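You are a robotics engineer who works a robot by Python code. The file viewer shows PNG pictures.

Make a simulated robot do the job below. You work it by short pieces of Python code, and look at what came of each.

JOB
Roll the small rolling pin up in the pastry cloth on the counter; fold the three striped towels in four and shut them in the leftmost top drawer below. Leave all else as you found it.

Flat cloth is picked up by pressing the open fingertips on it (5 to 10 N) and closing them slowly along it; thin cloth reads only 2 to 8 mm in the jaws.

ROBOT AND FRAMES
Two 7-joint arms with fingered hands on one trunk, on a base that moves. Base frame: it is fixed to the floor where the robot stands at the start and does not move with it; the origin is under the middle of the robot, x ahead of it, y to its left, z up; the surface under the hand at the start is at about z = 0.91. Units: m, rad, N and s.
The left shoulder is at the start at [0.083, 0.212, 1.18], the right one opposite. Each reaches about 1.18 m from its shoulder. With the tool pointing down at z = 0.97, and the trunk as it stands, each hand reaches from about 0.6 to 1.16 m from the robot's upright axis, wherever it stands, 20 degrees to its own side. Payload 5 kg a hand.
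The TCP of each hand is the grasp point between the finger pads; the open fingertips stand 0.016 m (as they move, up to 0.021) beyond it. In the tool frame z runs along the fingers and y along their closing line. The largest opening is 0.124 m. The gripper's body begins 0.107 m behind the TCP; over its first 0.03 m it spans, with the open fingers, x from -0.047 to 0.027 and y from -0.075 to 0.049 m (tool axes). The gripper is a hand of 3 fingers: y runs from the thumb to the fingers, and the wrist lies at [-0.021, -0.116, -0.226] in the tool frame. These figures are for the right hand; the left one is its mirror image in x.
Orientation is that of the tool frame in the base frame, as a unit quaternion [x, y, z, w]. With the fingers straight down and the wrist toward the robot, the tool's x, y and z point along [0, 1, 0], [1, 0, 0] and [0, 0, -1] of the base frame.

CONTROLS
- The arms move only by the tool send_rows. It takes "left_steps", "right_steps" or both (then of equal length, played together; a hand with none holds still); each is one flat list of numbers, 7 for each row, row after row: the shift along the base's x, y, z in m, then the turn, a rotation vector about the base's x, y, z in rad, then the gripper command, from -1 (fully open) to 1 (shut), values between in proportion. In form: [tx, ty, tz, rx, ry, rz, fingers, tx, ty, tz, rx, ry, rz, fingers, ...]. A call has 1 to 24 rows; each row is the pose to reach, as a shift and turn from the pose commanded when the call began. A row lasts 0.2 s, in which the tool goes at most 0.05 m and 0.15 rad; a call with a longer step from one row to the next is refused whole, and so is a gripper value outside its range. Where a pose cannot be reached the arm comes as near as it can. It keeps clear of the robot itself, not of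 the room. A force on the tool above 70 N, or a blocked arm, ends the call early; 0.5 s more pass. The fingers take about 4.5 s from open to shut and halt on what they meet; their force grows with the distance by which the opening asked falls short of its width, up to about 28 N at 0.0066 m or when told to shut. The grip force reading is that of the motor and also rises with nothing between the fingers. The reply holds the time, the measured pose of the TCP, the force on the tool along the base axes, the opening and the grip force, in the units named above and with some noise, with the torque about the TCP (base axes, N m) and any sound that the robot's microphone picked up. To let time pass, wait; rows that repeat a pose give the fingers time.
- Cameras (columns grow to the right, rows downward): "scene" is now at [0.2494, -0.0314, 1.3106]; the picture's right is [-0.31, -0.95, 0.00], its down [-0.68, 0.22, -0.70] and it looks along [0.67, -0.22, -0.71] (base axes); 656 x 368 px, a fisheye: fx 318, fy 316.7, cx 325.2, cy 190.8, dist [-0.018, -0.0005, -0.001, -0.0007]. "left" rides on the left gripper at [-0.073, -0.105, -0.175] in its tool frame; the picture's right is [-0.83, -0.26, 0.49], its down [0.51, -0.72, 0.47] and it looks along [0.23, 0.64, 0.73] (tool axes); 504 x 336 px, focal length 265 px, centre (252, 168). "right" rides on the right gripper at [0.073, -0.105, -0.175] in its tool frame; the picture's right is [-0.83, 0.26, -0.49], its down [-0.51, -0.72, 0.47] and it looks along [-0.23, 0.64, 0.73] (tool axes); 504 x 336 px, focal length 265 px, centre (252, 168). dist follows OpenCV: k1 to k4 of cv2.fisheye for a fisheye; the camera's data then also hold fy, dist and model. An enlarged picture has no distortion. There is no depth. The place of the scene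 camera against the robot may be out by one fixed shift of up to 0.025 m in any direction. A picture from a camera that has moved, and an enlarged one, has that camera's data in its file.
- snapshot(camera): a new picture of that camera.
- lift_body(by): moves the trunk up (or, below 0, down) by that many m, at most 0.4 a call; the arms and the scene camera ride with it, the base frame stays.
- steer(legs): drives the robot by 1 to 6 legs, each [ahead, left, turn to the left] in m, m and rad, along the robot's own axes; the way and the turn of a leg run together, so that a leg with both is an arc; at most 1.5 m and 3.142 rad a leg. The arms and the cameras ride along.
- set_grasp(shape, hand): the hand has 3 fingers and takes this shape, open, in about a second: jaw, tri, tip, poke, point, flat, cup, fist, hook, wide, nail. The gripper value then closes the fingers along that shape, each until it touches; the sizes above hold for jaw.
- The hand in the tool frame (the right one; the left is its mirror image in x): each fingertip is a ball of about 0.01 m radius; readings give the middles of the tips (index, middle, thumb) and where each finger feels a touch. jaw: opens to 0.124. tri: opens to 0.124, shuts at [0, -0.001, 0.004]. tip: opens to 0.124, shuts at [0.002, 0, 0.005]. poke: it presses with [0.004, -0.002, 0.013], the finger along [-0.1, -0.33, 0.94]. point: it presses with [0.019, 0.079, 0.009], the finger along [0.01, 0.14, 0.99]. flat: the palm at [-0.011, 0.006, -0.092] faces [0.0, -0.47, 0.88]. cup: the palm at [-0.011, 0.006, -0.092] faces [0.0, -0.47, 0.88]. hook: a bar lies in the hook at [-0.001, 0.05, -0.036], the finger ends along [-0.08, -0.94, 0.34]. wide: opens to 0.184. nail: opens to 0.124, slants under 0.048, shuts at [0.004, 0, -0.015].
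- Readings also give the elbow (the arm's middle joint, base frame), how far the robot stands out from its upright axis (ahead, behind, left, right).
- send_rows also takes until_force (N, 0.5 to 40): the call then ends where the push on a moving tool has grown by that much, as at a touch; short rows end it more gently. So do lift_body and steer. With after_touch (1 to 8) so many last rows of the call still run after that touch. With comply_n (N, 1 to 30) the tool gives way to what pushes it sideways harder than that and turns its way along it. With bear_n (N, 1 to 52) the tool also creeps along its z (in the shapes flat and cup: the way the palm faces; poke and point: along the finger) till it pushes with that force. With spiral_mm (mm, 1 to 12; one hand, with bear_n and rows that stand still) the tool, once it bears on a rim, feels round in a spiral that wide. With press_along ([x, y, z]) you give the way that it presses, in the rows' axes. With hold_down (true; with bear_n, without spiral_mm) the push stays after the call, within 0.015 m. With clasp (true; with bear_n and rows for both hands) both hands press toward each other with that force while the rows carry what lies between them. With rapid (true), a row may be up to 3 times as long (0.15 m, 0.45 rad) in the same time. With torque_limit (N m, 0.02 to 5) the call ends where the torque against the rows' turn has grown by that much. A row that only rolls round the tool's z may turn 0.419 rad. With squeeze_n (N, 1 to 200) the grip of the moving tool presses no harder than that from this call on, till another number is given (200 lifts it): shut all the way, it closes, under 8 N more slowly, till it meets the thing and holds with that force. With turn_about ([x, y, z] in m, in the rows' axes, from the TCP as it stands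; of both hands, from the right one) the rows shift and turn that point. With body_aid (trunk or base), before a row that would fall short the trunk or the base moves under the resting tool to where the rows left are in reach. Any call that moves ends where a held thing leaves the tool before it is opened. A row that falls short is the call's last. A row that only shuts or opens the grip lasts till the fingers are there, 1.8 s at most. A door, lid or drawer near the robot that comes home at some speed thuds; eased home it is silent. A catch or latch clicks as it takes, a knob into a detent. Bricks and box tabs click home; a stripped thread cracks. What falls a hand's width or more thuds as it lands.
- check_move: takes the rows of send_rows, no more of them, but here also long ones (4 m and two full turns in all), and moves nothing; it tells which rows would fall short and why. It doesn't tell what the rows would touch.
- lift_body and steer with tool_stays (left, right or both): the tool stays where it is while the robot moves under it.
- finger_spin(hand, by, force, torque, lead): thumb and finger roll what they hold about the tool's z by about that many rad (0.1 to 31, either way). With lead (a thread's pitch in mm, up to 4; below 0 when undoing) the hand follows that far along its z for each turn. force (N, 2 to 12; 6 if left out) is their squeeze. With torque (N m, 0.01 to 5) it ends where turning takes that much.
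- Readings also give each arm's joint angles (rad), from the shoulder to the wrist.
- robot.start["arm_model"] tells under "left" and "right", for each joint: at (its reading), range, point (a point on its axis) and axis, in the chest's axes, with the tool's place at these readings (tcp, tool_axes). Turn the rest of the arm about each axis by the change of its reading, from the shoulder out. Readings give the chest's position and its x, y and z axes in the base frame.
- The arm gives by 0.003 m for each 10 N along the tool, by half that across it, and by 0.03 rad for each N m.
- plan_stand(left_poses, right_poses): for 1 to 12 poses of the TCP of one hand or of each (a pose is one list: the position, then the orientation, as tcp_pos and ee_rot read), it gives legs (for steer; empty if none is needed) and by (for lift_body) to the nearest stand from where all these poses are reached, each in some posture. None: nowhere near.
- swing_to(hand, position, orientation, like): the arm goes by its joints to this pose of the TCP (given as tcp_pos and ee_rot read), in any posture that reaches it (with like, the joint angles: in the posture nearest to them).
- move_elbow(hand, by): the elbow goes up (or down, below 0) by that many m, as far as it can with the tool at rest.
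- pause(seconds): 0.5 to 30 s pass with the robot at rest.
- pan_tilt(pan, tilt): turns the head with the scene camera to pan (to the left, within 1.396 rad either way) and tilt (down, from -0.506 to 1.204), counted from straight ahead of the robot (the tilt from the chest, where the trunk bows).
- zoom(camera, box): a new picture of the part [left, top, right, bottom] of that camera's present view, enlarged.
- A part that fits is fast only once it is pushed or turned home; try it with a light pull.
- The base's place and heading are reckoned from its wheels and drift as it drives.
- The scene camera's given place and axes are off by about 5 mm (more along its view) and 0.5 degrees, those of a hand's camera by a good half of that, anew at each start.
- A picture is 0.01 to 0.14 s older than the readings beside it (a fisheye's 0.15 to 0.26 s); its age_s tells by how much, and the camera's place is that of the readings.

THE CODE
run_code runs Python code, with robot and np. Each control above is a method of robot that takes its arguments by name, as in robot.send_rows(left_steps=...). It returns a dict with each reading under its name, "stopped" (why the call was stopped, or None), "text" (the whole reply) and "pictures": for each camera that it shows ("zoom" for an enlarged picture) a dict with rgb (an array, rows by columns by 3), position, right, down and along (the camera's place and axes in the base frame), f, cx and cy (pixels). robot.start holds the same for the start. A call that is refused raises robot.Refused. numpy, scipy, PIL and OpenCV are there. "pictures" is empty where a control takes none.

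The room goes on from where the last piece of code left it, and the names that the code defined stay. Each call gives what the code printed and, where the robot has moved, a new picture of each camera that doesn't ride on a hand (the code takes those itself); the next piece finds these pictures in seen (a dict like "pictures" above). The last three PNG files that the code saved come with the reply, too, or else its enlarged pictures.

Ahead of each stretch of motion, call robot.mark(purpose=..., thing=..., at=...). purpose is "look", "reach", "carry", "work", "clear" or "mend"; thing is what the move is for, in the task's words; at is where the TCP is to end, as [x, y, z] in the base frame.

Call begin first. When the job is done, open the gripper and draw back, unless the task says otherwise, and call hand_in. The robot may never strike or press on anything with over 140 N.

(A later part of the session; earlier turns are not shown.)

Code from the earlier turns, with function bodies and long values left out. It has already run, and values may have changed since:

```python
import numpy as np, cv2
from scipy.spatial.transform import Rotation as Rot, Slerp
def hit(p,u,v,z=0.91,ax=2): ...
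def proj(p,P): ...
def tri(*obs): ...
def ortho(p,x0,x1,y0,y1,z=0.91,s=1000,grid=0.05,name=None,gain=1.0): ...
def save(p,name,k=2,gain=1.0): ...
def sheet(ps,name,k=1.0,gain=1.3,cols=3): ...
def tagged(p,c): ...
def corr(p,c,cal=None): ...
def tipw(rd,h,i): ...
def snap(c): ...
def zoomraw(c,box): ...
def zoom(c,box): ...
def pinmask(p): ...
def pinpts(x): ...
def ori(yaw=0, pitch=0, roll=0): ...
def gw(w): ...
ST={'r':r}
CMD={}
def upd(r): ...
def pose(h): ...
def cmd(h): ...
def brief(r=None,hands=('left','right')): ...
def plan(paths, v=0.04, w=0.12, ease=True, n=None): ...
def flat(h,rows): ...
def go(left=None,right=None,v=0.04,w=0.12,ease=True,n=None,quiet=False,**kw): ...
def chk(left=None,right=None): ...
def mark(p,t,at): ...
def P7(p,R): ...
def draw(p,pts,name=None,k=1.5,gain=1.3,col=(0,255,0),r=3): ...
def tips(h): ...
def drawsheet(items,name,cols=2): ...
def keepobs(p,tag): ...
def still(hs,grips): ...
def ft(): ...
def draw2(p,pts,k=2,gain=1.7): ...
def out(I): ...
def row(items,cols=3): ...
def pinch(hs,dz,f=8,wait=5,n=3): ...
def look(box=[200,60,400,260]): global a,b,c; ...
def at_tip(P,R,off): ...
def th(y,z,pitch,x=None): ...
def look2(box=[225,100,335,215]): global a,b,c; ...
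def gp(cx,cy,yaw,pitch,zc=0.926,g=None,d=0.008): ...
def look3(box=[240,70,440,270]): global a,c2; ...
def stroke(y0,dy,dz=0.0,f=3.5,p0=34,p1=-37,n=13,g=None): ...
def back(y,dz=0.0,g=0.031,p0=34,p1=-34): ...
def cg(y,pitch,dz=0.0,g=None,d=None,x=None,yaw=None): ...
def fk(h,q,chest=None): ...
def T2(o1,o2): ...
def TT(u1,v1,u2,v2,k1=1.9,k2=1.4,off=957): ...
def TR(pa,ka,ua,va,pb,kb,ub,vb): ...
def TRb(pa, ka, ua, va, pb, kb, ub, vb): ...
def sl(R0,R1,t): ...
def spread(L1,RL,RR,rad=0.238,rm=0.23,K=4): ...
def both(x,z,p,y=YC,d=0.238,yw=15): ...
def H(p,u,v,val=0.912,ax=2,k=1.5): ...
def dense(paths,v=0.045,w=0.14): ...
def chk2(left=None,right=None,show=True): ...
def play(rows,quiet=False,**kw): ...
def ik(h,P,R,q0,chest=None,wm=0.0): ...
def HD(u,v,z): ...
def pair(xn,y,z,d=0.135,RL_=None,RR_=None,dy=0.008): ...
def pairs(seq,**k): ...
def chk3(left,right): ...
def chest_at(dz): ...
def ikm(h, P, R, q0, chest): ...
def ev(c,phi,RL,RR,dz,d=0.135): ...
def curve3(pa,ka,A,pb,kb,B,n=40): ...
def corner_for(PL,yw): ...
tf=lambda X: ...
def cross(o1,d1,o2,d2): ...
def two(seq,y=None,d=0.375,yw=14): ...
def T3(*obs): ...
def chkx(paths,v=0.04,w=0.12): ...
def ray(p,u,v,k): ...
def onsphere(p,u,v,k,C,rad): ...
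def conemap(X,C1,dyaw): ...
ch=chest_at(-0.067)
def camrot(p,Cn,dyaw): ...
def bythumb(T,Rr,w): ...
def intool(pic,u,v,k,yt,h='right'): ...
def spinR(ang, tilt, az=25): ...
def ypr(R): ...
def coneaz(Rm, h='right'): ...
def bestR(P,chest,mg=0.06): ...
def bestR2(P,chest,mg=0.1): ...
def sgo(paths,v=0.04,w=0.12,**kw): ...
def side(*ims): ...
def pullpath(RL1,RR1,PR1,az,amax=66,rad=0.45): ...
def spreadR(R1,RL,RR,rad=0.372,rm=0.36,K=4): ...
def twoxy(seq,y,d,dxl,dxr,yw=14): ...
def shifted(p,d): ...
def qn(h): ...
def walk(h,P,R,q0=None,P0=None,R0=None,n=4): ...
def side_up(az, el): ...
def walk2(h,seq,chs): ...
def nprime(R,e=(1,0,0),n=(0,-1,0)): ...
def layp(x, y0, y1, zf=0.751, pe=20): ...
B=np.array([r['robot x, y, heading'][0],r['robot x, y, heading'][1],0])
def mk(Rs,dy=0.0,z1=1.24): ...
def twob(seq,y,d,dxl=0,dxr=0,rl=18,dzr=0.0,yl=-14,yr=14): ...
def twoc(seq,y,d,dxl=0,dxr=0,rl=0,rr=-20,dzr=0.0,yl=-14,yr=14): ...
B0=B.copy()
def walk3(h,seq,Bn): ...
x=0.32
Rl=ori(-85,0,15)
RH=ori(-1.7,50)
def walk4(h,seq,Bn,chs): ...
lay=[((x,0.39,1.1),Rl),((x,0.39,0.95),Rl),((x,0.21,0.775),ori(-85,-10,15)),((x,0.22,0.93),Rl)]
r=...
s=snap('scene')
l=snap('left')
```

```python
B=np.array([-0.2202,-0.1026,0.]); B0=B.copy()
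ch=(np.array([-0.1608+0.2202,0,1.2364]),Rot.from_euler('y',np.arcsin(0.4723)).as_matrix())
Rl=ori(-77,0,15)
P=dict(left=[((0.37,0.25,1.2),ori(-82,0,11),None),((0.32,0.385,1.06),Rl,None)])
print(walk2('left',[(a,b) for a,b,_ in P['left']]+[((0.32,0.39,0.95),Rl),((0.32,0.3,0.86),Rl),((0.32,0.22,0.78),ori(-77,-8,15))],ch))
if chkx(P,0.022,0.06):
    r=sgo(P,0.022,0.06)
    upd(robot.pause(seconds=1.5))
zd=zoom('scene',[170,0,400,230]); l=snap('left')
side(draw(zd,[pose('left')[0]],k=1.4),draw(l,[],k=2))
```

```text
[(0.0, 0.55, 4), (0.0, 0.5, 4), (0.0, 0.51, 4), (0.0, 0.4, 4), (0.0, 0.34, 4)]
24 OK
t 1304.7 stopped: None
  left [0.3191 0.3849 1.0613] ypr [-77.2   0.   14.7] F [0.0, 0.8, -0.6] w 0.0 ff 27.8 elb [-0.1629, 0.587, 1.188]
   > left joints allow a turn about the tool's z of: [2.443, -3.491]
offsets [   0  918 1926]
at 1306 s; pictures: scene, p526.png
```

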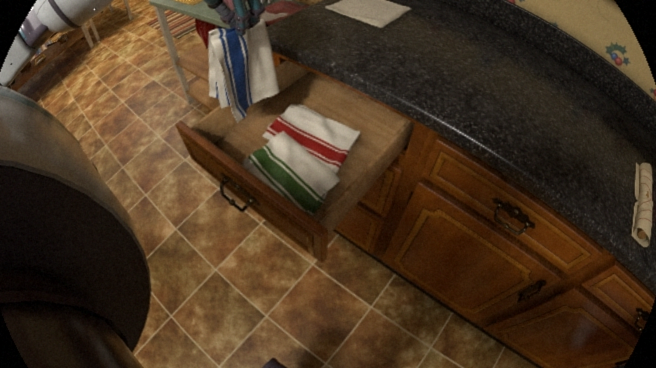

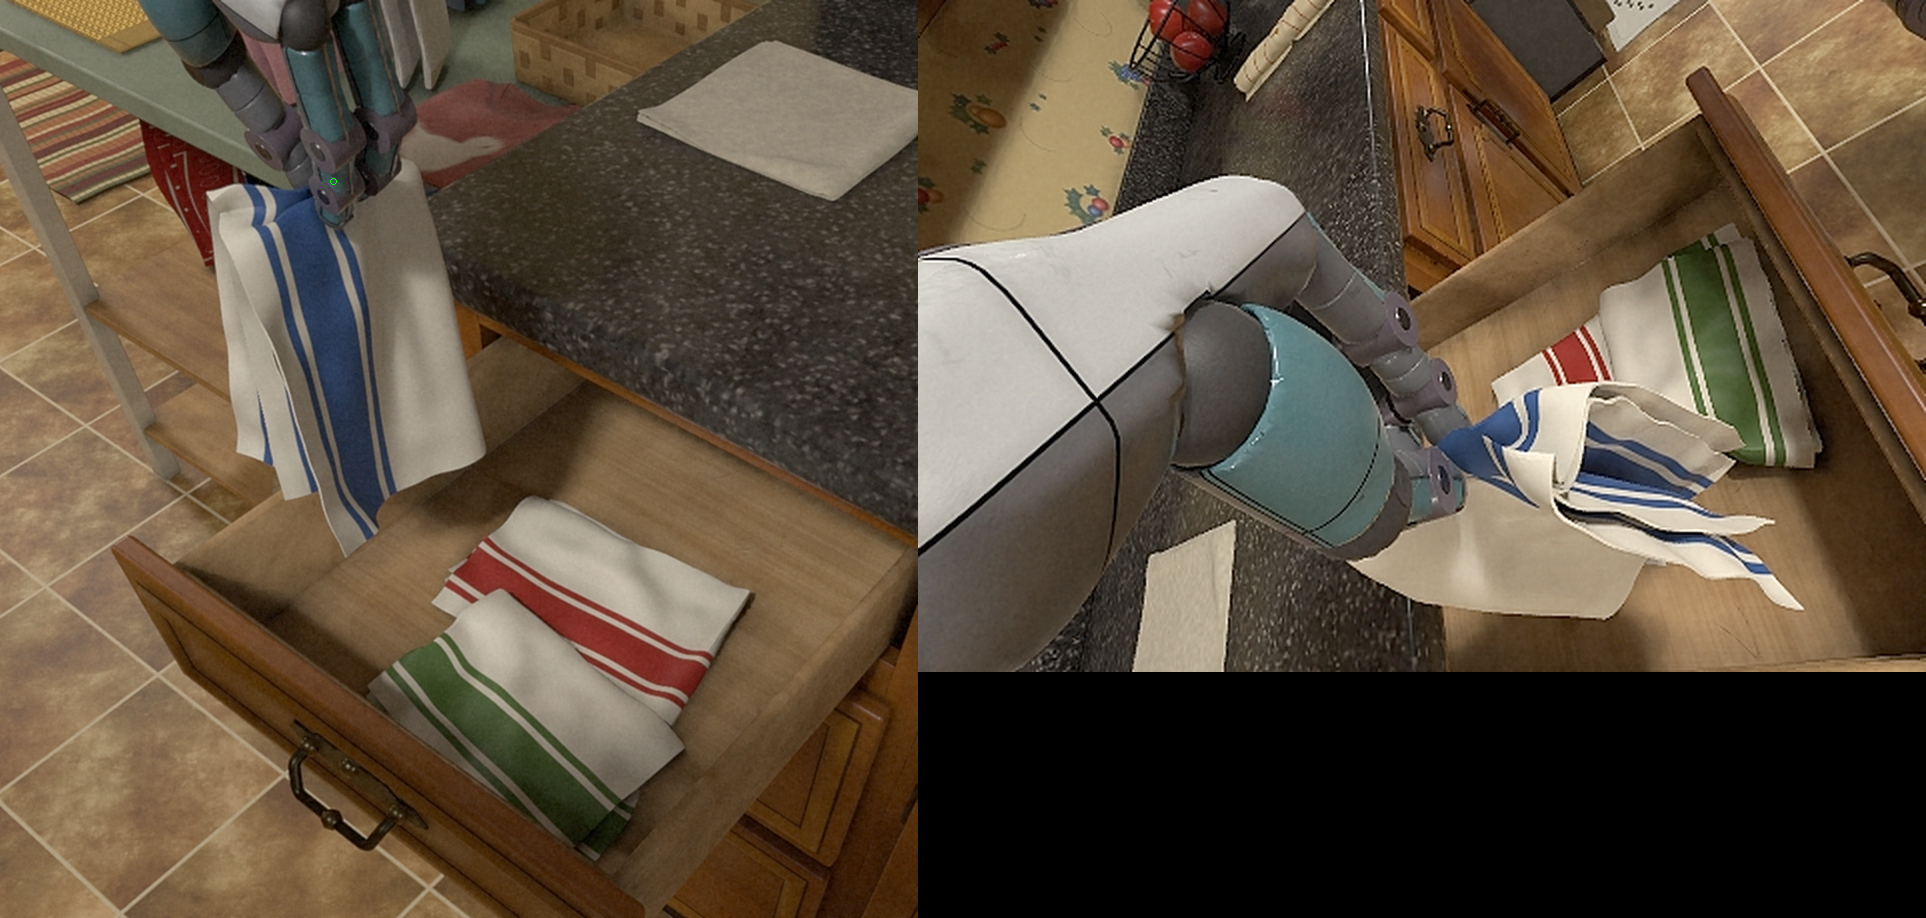

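```python
zd2=shifted(zd,(0,-0.0035,-0.003)); T=pose('left')[0]
for nm,a,b in [('Lout',(238,452),(885,610)),('Lin',(285,499),(856,521)),('Rnear',(346,556),(828,445)),('Rnear2',(346,556),(818,462)),
               ('greenfold near',(369,690),(898,466)),('green far right',(684,747),(683,292)),('red far right',(750,592),(573,387)),('panel corner',(644,915),(782,68))]:
    X,e=TR(zd2,1.4,*a,l,2,*b); print(nm,X,e,np.round(X-T,3))
for rad in (0.21,0.218): print('Rfar',[np.round(x-T,3) for x in onsphere(zd2,485,452,1.4,T,rad)])
for rad in (0.185,): print('Lfar',[np.round(x-T,3) for x in onsphere(l,690,617,2,T,rad)])
print('left wall floor line',[H(zd2,u,v,0.731,2,1.4) for u,v in ((290,608),(420,500),(585,383))])
print('left wall top',[H(zd2,u,v,0.825,2,1.4) for u,v in ((175,565),(300,480),(500,340))])
print('green fold',[H(zd2,u,v,0.75,2,1.4) for u,v in ((369,688),(440,632),(500,590))])
print('red left',[H(zd2,u,v,0.74,2,1.4) for u,v in ((433,602),(480,540),(530,498))])
print('right wall top',[H(zd2,u,v,0.825,2,1.4) for u,v in ((640,895),(780,700),(900,548))])
```

```text
Lout [0.2485 0.4529 0.8951] [0.0028 0.0028] [-0.071  0.068 -0.166]
Lin [0.2464 0.4124 0.8806] [0.0022 0.0022] [-0.073  0.028 -0.18 ]
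Rnear [0.2475 0.3662 0.8579] [0.0023 0.0023] [-0.072 -0.018 -0.203]
Rnear2 [0.2549 0.3729 0.8501] [0.0006 0.0006] [-0.064 -0.012 -0.211]
greenfold near [0.2307 0.3632 0.7373] [0.0013 0.0013] [-0.088 -0.021 -0.324]
green far right [0.3292 0.1475 0.7439] [0.0006 0.0006] [ 0.01  -0.237 -0.317]
red far right [0.4818 0.1919 0.7437] [0.0021 0.0021] [ 0.163 -0.193 -0.317]
panel corner [0.1649 0.0672 0.8478] [0.0041 0.0041] [-0.154 -0.318 -0.213]
Rfar [array([-0.094, -0.187, -0.017])]
Rfar [array([-0.1  , -0.194, -0.01 ])]
Lfar [array([ 0.025,  0.059, -0.173])]
left wall floor line [array([0.2542, 0.4734, 0.731 ]), array([0.4047, 0.4769, 0.731 ]), array([0.6129, 0.4639, 0.731 ])]
left wall top [array([0.1913, 0.4806, 0.825 ]), array([0.3011, 0.4761, 0.825 ]), array([0.5151, 0.4711, 0.825 ])]
green fold [array([0.2281, 0.3552, 0.75  ]), array([0.2978, 0.3507, 0.75  ]), array([0.357, 0.343, 0.75 ])]
red left [array([0.3221, 0.3827, 0.74  ]), array([0.3945, 0.3985, 0.74  ]), array([0.4568, 0.3981, 0.74  ])]
right wall top [array([0.186 , 0.0811, 0.825 ]), array([0.3471, 0.0922, 0.825 ]), array([0.5098, 0.0972, 0.825 ])]
at 1306 s; pictures: none, as the robot has not moved
```

```python
x=0.31
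P=dict(left=[((x,0.404,0.99),Rl,None),((x,0.403,0.958),Rl,None),((x,0.390,0.940),Rl,None),((x,0.354,0.905),Rl,None),((x,0.315,0.868),ori(-78,-2,15),None)])
if chkx(P,0.014,0.06):
    mark('carry','blue striped towel',(x,0.215,0.778))
    r=sgo(P,0.014,0.06)
zd=zoom('scene',[190,50,380,230]); l=snap('left')
side(draw(zd,[pose('left')[0]],k=1.4),draw(l,[],k=2))
```

```text
20 OK
t 1312.9 stopped: None
  left [0.3086 0.3155 0.869 ] ypr [-78.   -1.7  15. ] F [-0.3, 0.6, -0.1] w 0.0 ff 28.0 elb [-0.1461, 0.588, 1.1939]
   > left joints allow a turn about the tool's z of: [3.491, -2.443]
offsets [   0  918 1926]
at 1313 s; pictures: scene, p527.png
```

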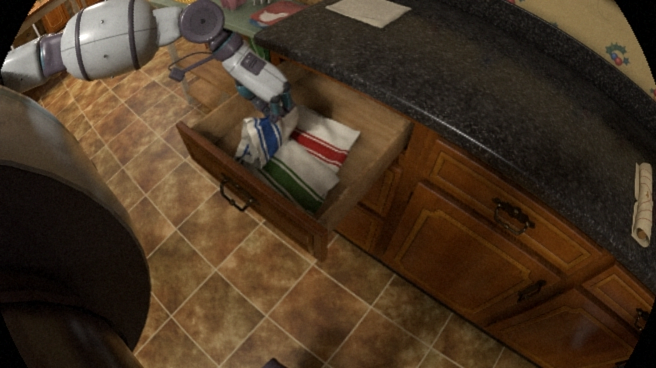

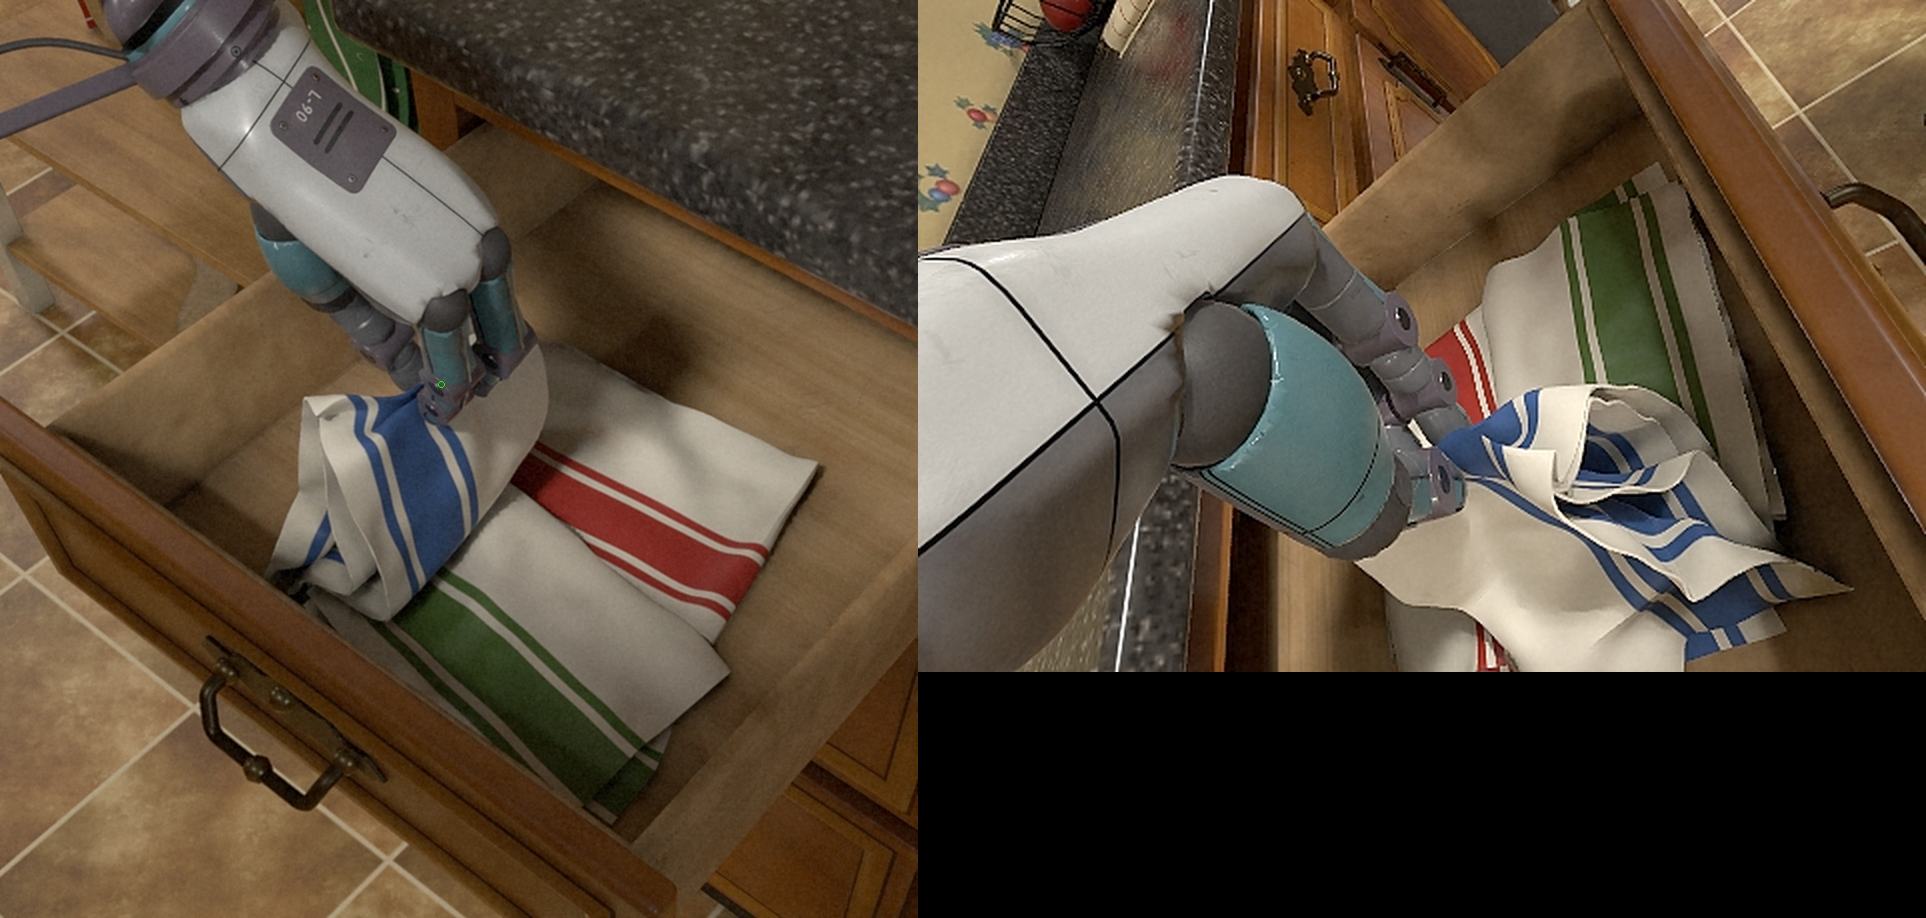

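```python
for uv in [(937,589),(869,631),(770,660),(835,545),(770,600)]:
    print(uv,H(l,*uv,0.738,2,2),H(l,*uv,0.76,2,2))
zl=zoom('left',[300,170,504,336])
zd=zoom('scene',[220,100,320,190])
side(draw(zd,[],k=1.2,gain=1.6),draw(zl,[],k=2.2))
```

```text
(937, 589) [0.2095 0.3857 0.738 ] [0.2069 0.3859 0.76  ]
(869, 631) [0.2389 0.3963 0.738 ] [0.234  0.3957 0.76  ]
(770, 660) [0.2825 0.4019 0.738 ] [0.2742 0.4009 0.76  ]
(835, 545) [0.2375 0.3629 0.738 ] [0.2327 0.3649 0.76  ]
(770, 600) [0.2733 0.379  0.738 ] [0.2657 0.3798 0.76  ]
offsets [   0  787 1895]
at 1316 s; pictures: p528.png
```

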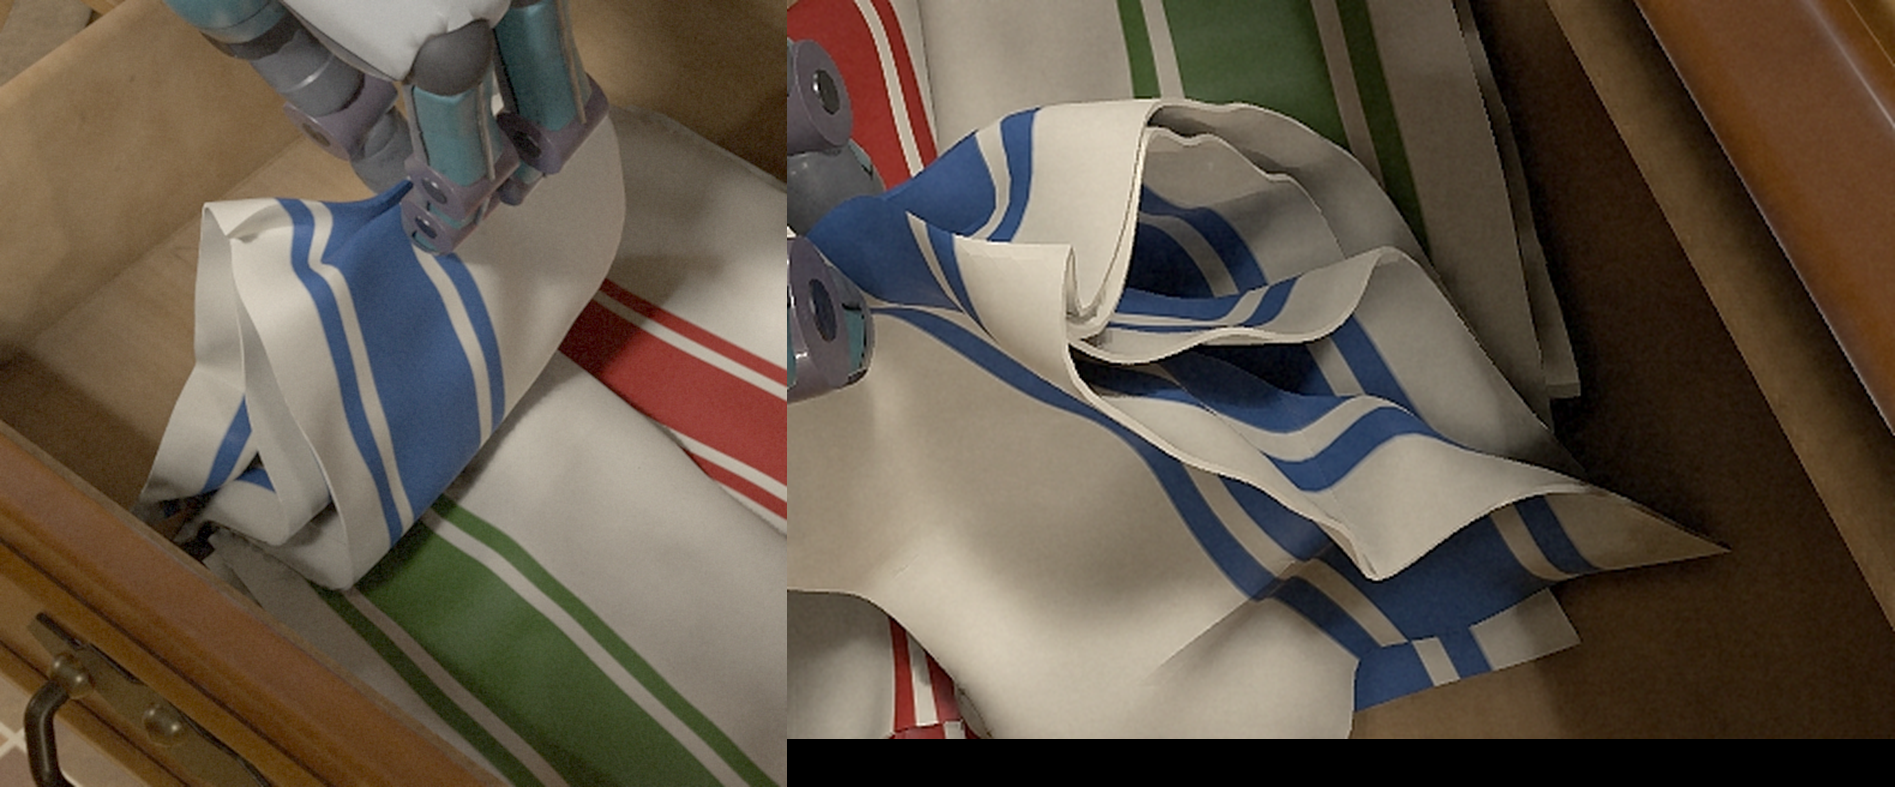

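```python
P=dict(left=[((0.312,0.275,0.852),ori(-80,-3,14),None),((0.314,0.238,0.832),ori(-82,-5,13),None)])
if chkx(P,0.012,0.06):
    r=sgo(P,0.012,0.06)
zd=zoom('scene',[210,80,360,220]); l=snap('left')
side(draw(zd,[pose('left')[0]],k=1.4,gain=1.5),draw(l,[],k=2))
```

```text
9 OK
t 1321.9 stopped: None
  left [0.3127 0.2382 0.8328] ypr [-81.9  -4.6  12.7] F [-0.5, 0.8, -0.3] w 0.0 ff 27.8 elb [-0.0481, 0.5789, 1.2459]
   > left joints allow a turn about the tool's z of: [3.316, -2.967]
offsets [   0  918 1926]
at 1322 s; pictures: scene, p529.png
```

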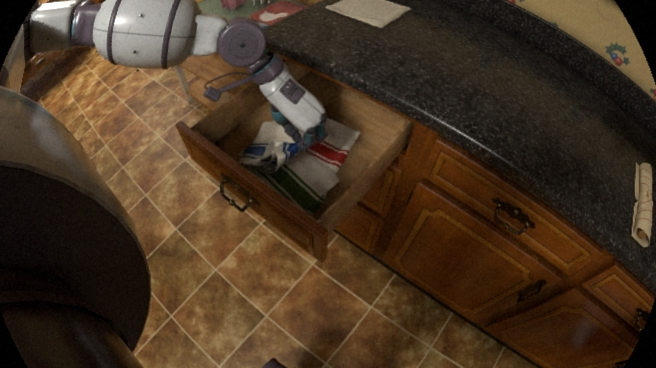

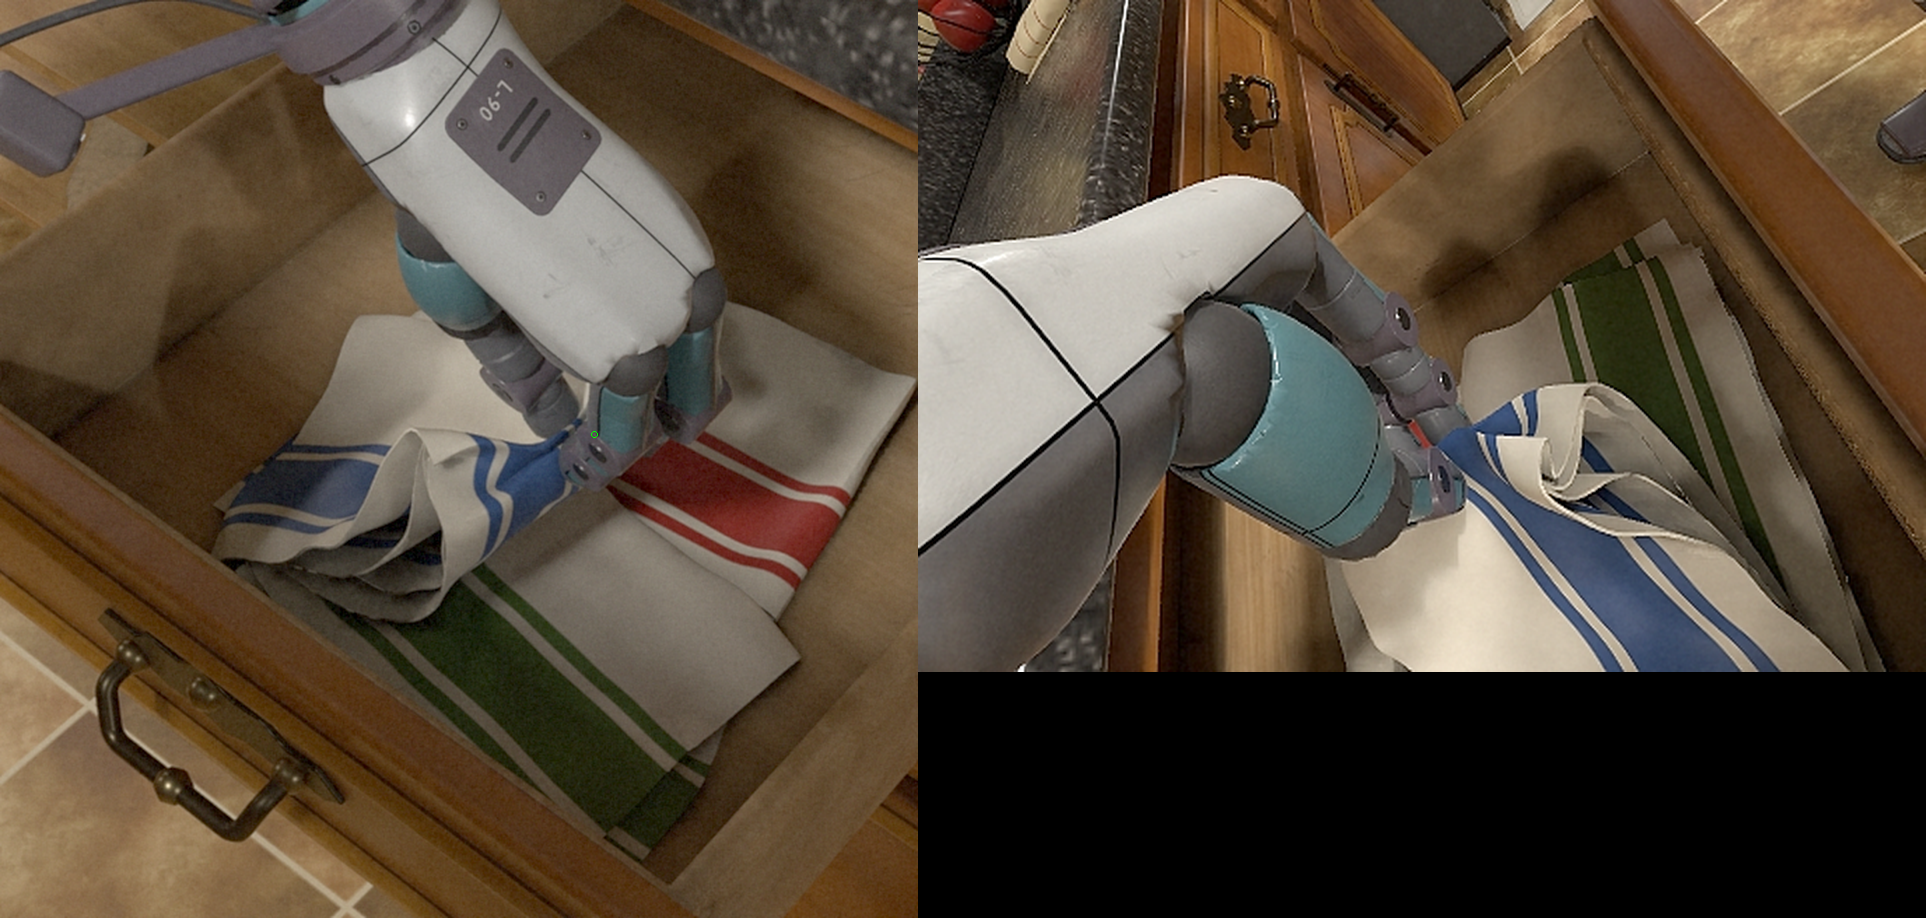

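```python
Re=ori(-84,-20,12)
P=dict(left=[((0.315,0.214,0.806),ori(-83,-13,12),None),((0.316,0.198,0.783),Re,None)])
print(walk2('left',[(a,b) for a,b,_ in P['left']],ch))
if chkx(P,0.012,0.05):
    r=sgo(P,0.012,0.05)
zd=zoom('scene',[220,90,370,230]); l=snap('left')
side(draw(zd,[pose('left')[0]],k=1.4,gain=1.5),draw(l,[],k=2))
```

```text
[(0.0, 0.33, 4), (0.0, 0.32, 4)]
7 OK
t 1323.8 stopped: None
  left [0.3151 0.1977 0.7837] ypr [-83.9 -19.7  11.8] F [-0.5, 0.6, -0.4] w 0.0 ff 28.0 elb [0.081, 0.5281, 1.2881]
   > left joints allow a turn about the tool's z of: [3.142, -2.269]
offsets [   0  918 1926]
at 1324 s; pictures: scene, p530.png
```

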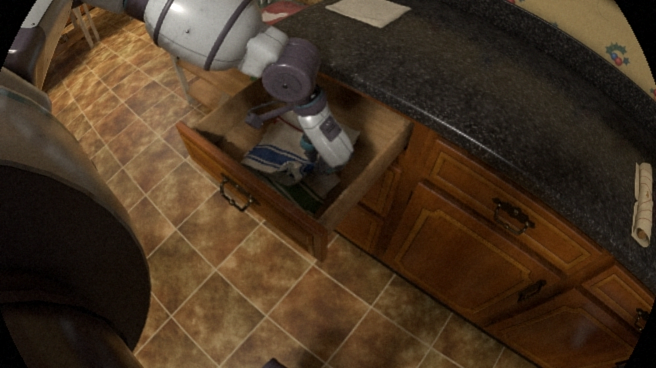

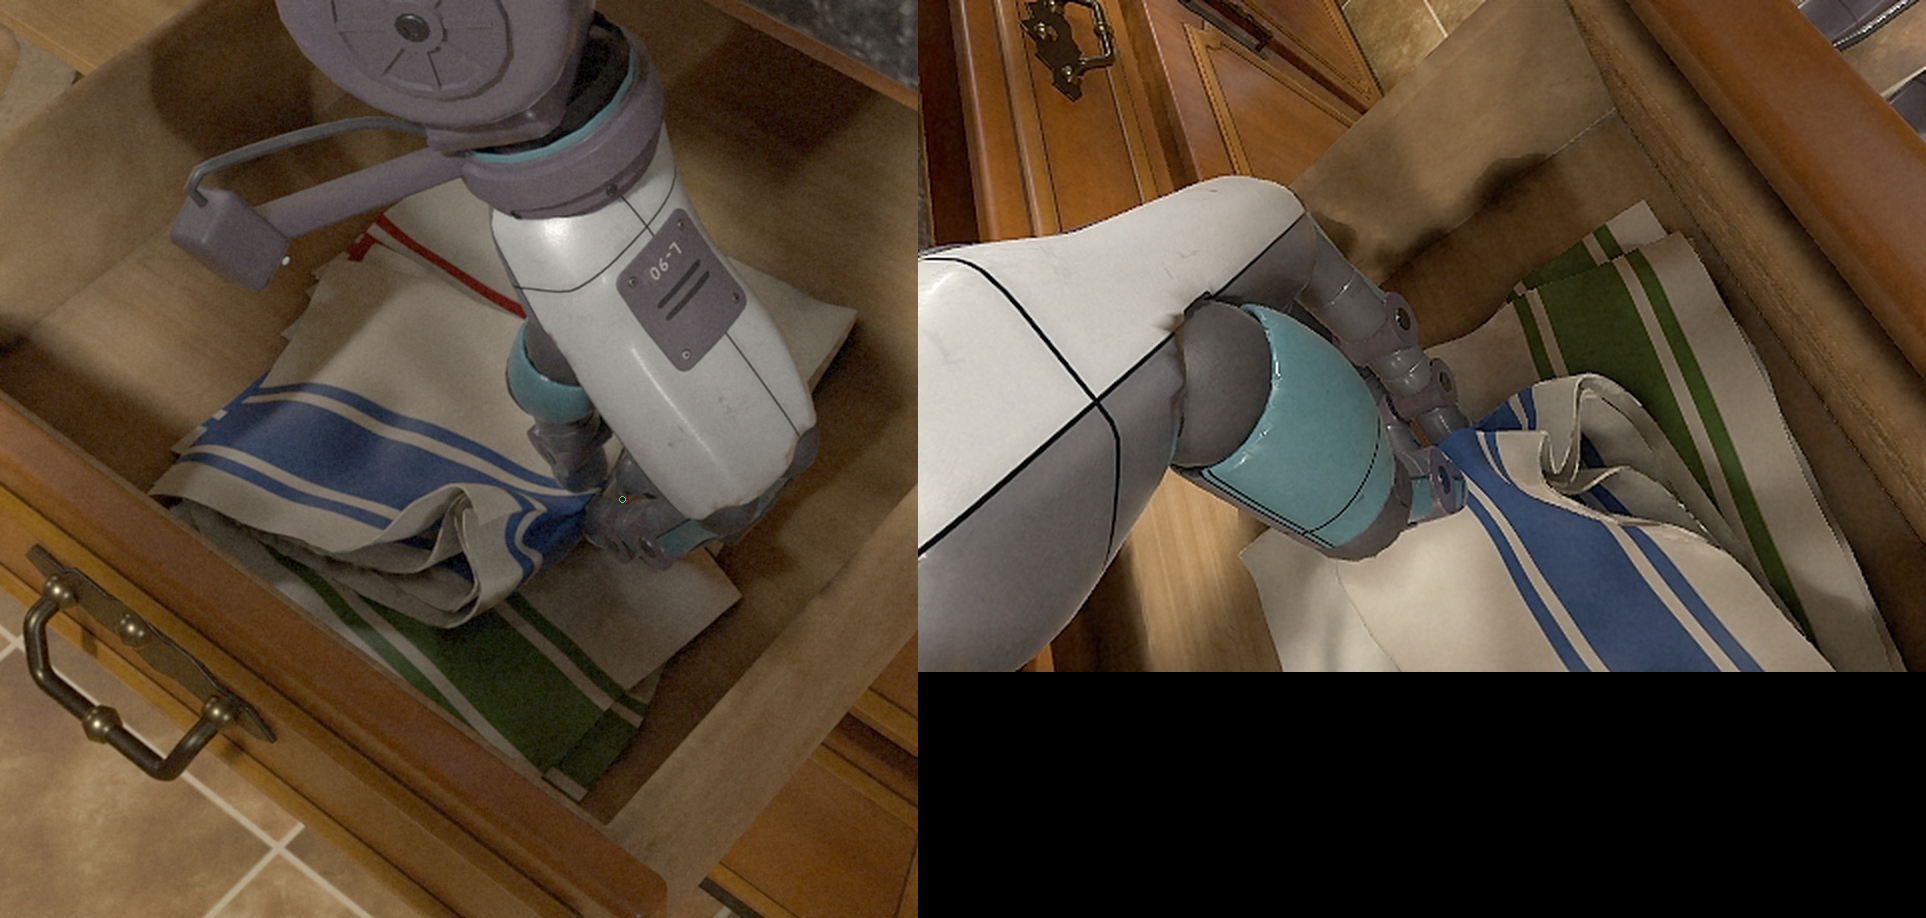

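```python
p,R=cmd('left'); g=gw(0.032)
mark('clear','blue striped towel',(0.31,0.19,0.90))
q=p+[0,-0.003,0.004]
r=play(dict(left=[(p+[0,-0.001,0.002],R,gw(0.014)),(q,R,g)]+[(q,R,g)]*4))
zd=zoom('scene',[220,90,370,230]); l=snap('left')
side(draw(zd,[pose('left')[0]],k=1.4,gain=1.5),draw(l,[],k=2))
```

```text
t 1325.3 stopped: None
  left [0.3155 0.1954 0.7872] ypr [-84.  -19.6  11.8] F [-0.4, 0.7, -0.1] w 0.0334 ff 0.1 elb [0.081, 0.5271, 1.2901]
   > left joints allow a turn about the tool's z of: [3.142, -2.269]
offsets [   0  918 1926]
at 1325 s; pictures: scene, p531.png
```

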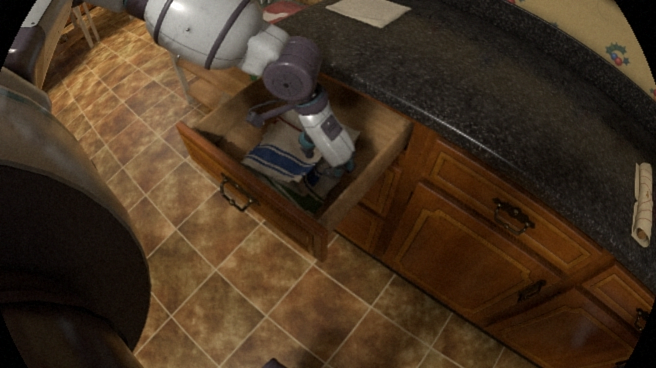

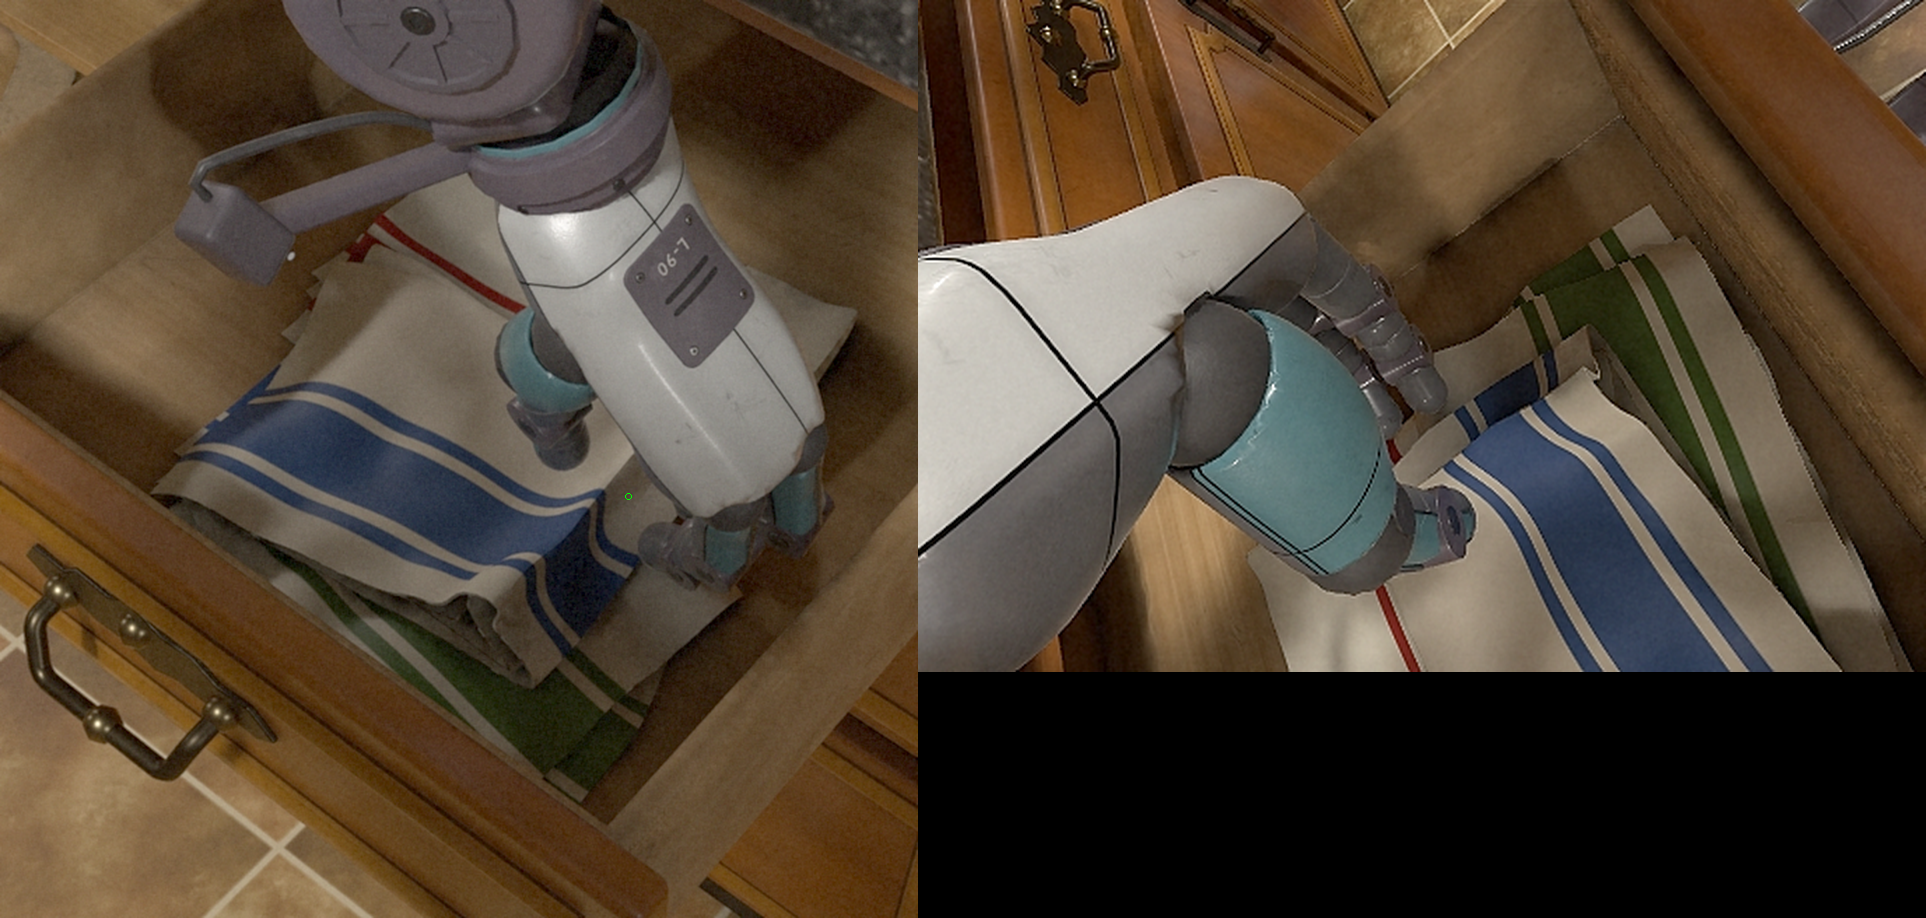

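```python
zd=zoom('scene',[270,140,350,215]); zl=zoom('left',[215,140,400,290])
side(draw(zd,[pose('left')[0]],k=1.3,gain=1.8),draw(zl,[],k=2.2,gain=1.5))
print(np.round(tips('left'),4))
```

```text
offsets [   0  852 1960]
[[0.3102 0.1728 0.7721]
 [0.335  0.1725 0.7777]
 [0.3138 0.222  0.7925]]
at 1325 s; pictures: p532.png
```

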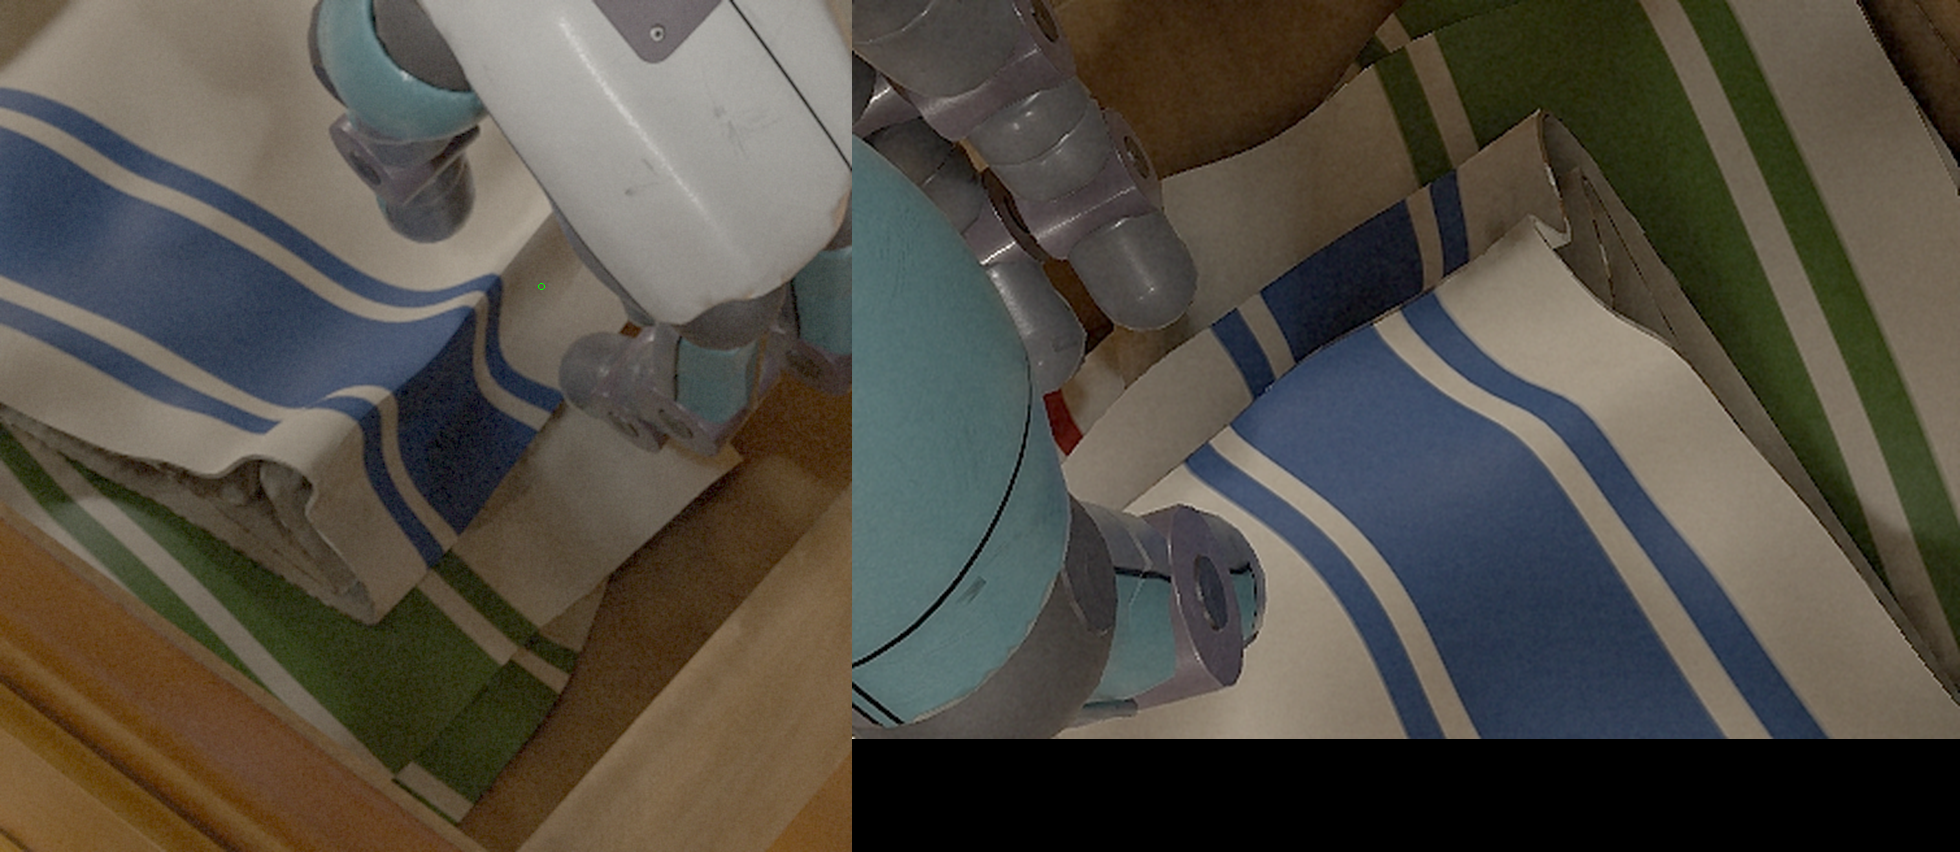

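```python
zd2=shifted(zd,(0,-0.0035,-0.003))
for nm,a,b in [('ridge near',(280,457),(1535-852,216)),('fold near',(376,618),(1540-852,110)),('ridge stripe',(375,388),(1405-852,308)),('ridge stripe far',(497,275),(1187-852,462)),('fold stripe',(445,552),(1430-852,182)),('valley',(215,472),(1660-852,338))]:
    print(nm,TR(zd2,1.3,*a,zl,2.2,*b))
```

```text
ridge near (array([0.2404, 0.2004, 0.7999]), array([0.0005, 0.0005]))
fold near (array([0.2409, 0.1787, 0.758 ]), array([0., 0.]))
ridge stripe (array([0.2673, 0.2006, 0.7909]), array([0.0021, 0.0021]))
ridge stripe far (array([0.3156, 0.2045, 0.7778]), array([0.0003, 0.0003]))
fold stripe (array([0.2637, 0.1788, 0.7545]), array([0.0005, 0.0005]))
valley (array([0.2389, 0.2193, 0.7786]), array([0.0001, 0.0001]))
at 1325 s; pictures: none, as the robot has not moved
```

```python
p,R=cmd('left'); Rs_=ori(-86,6,4)
P=dict(left=[(p+[0,0,0.04],ori(-84,-14,10),None),((0.285,0.235,0.845),ori(-85,0,6),gw(0.012)),((0.272,0.252,0.83),Rs_,gw(0.004))])
if chkx(P,0.018,0.08):
    r=sgo(P,0.018,0.08)
zd=zoom('scene',[225,100,365,230]); l=snap('left')
side(draw(zd,[pose('left')[0]],k=1.4,gain=1.6),draw(l,[],k=2))
```

```text
8 OK
t 1327.5 stopped: None
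  left [0.2716 0.2521 0.8313] ypr [-86.1   6.2   3.9] F [0.0, 0.7, -0.1] w 0.0087 ff 10.9 elb [-0.087, 0.5861, 1.2239]
   > left joints allow a turn about the tool's z of: [2.618, -3.142]
offsets [   0  918 1926]
at 1327 s; pictures: scene, p533.png
```

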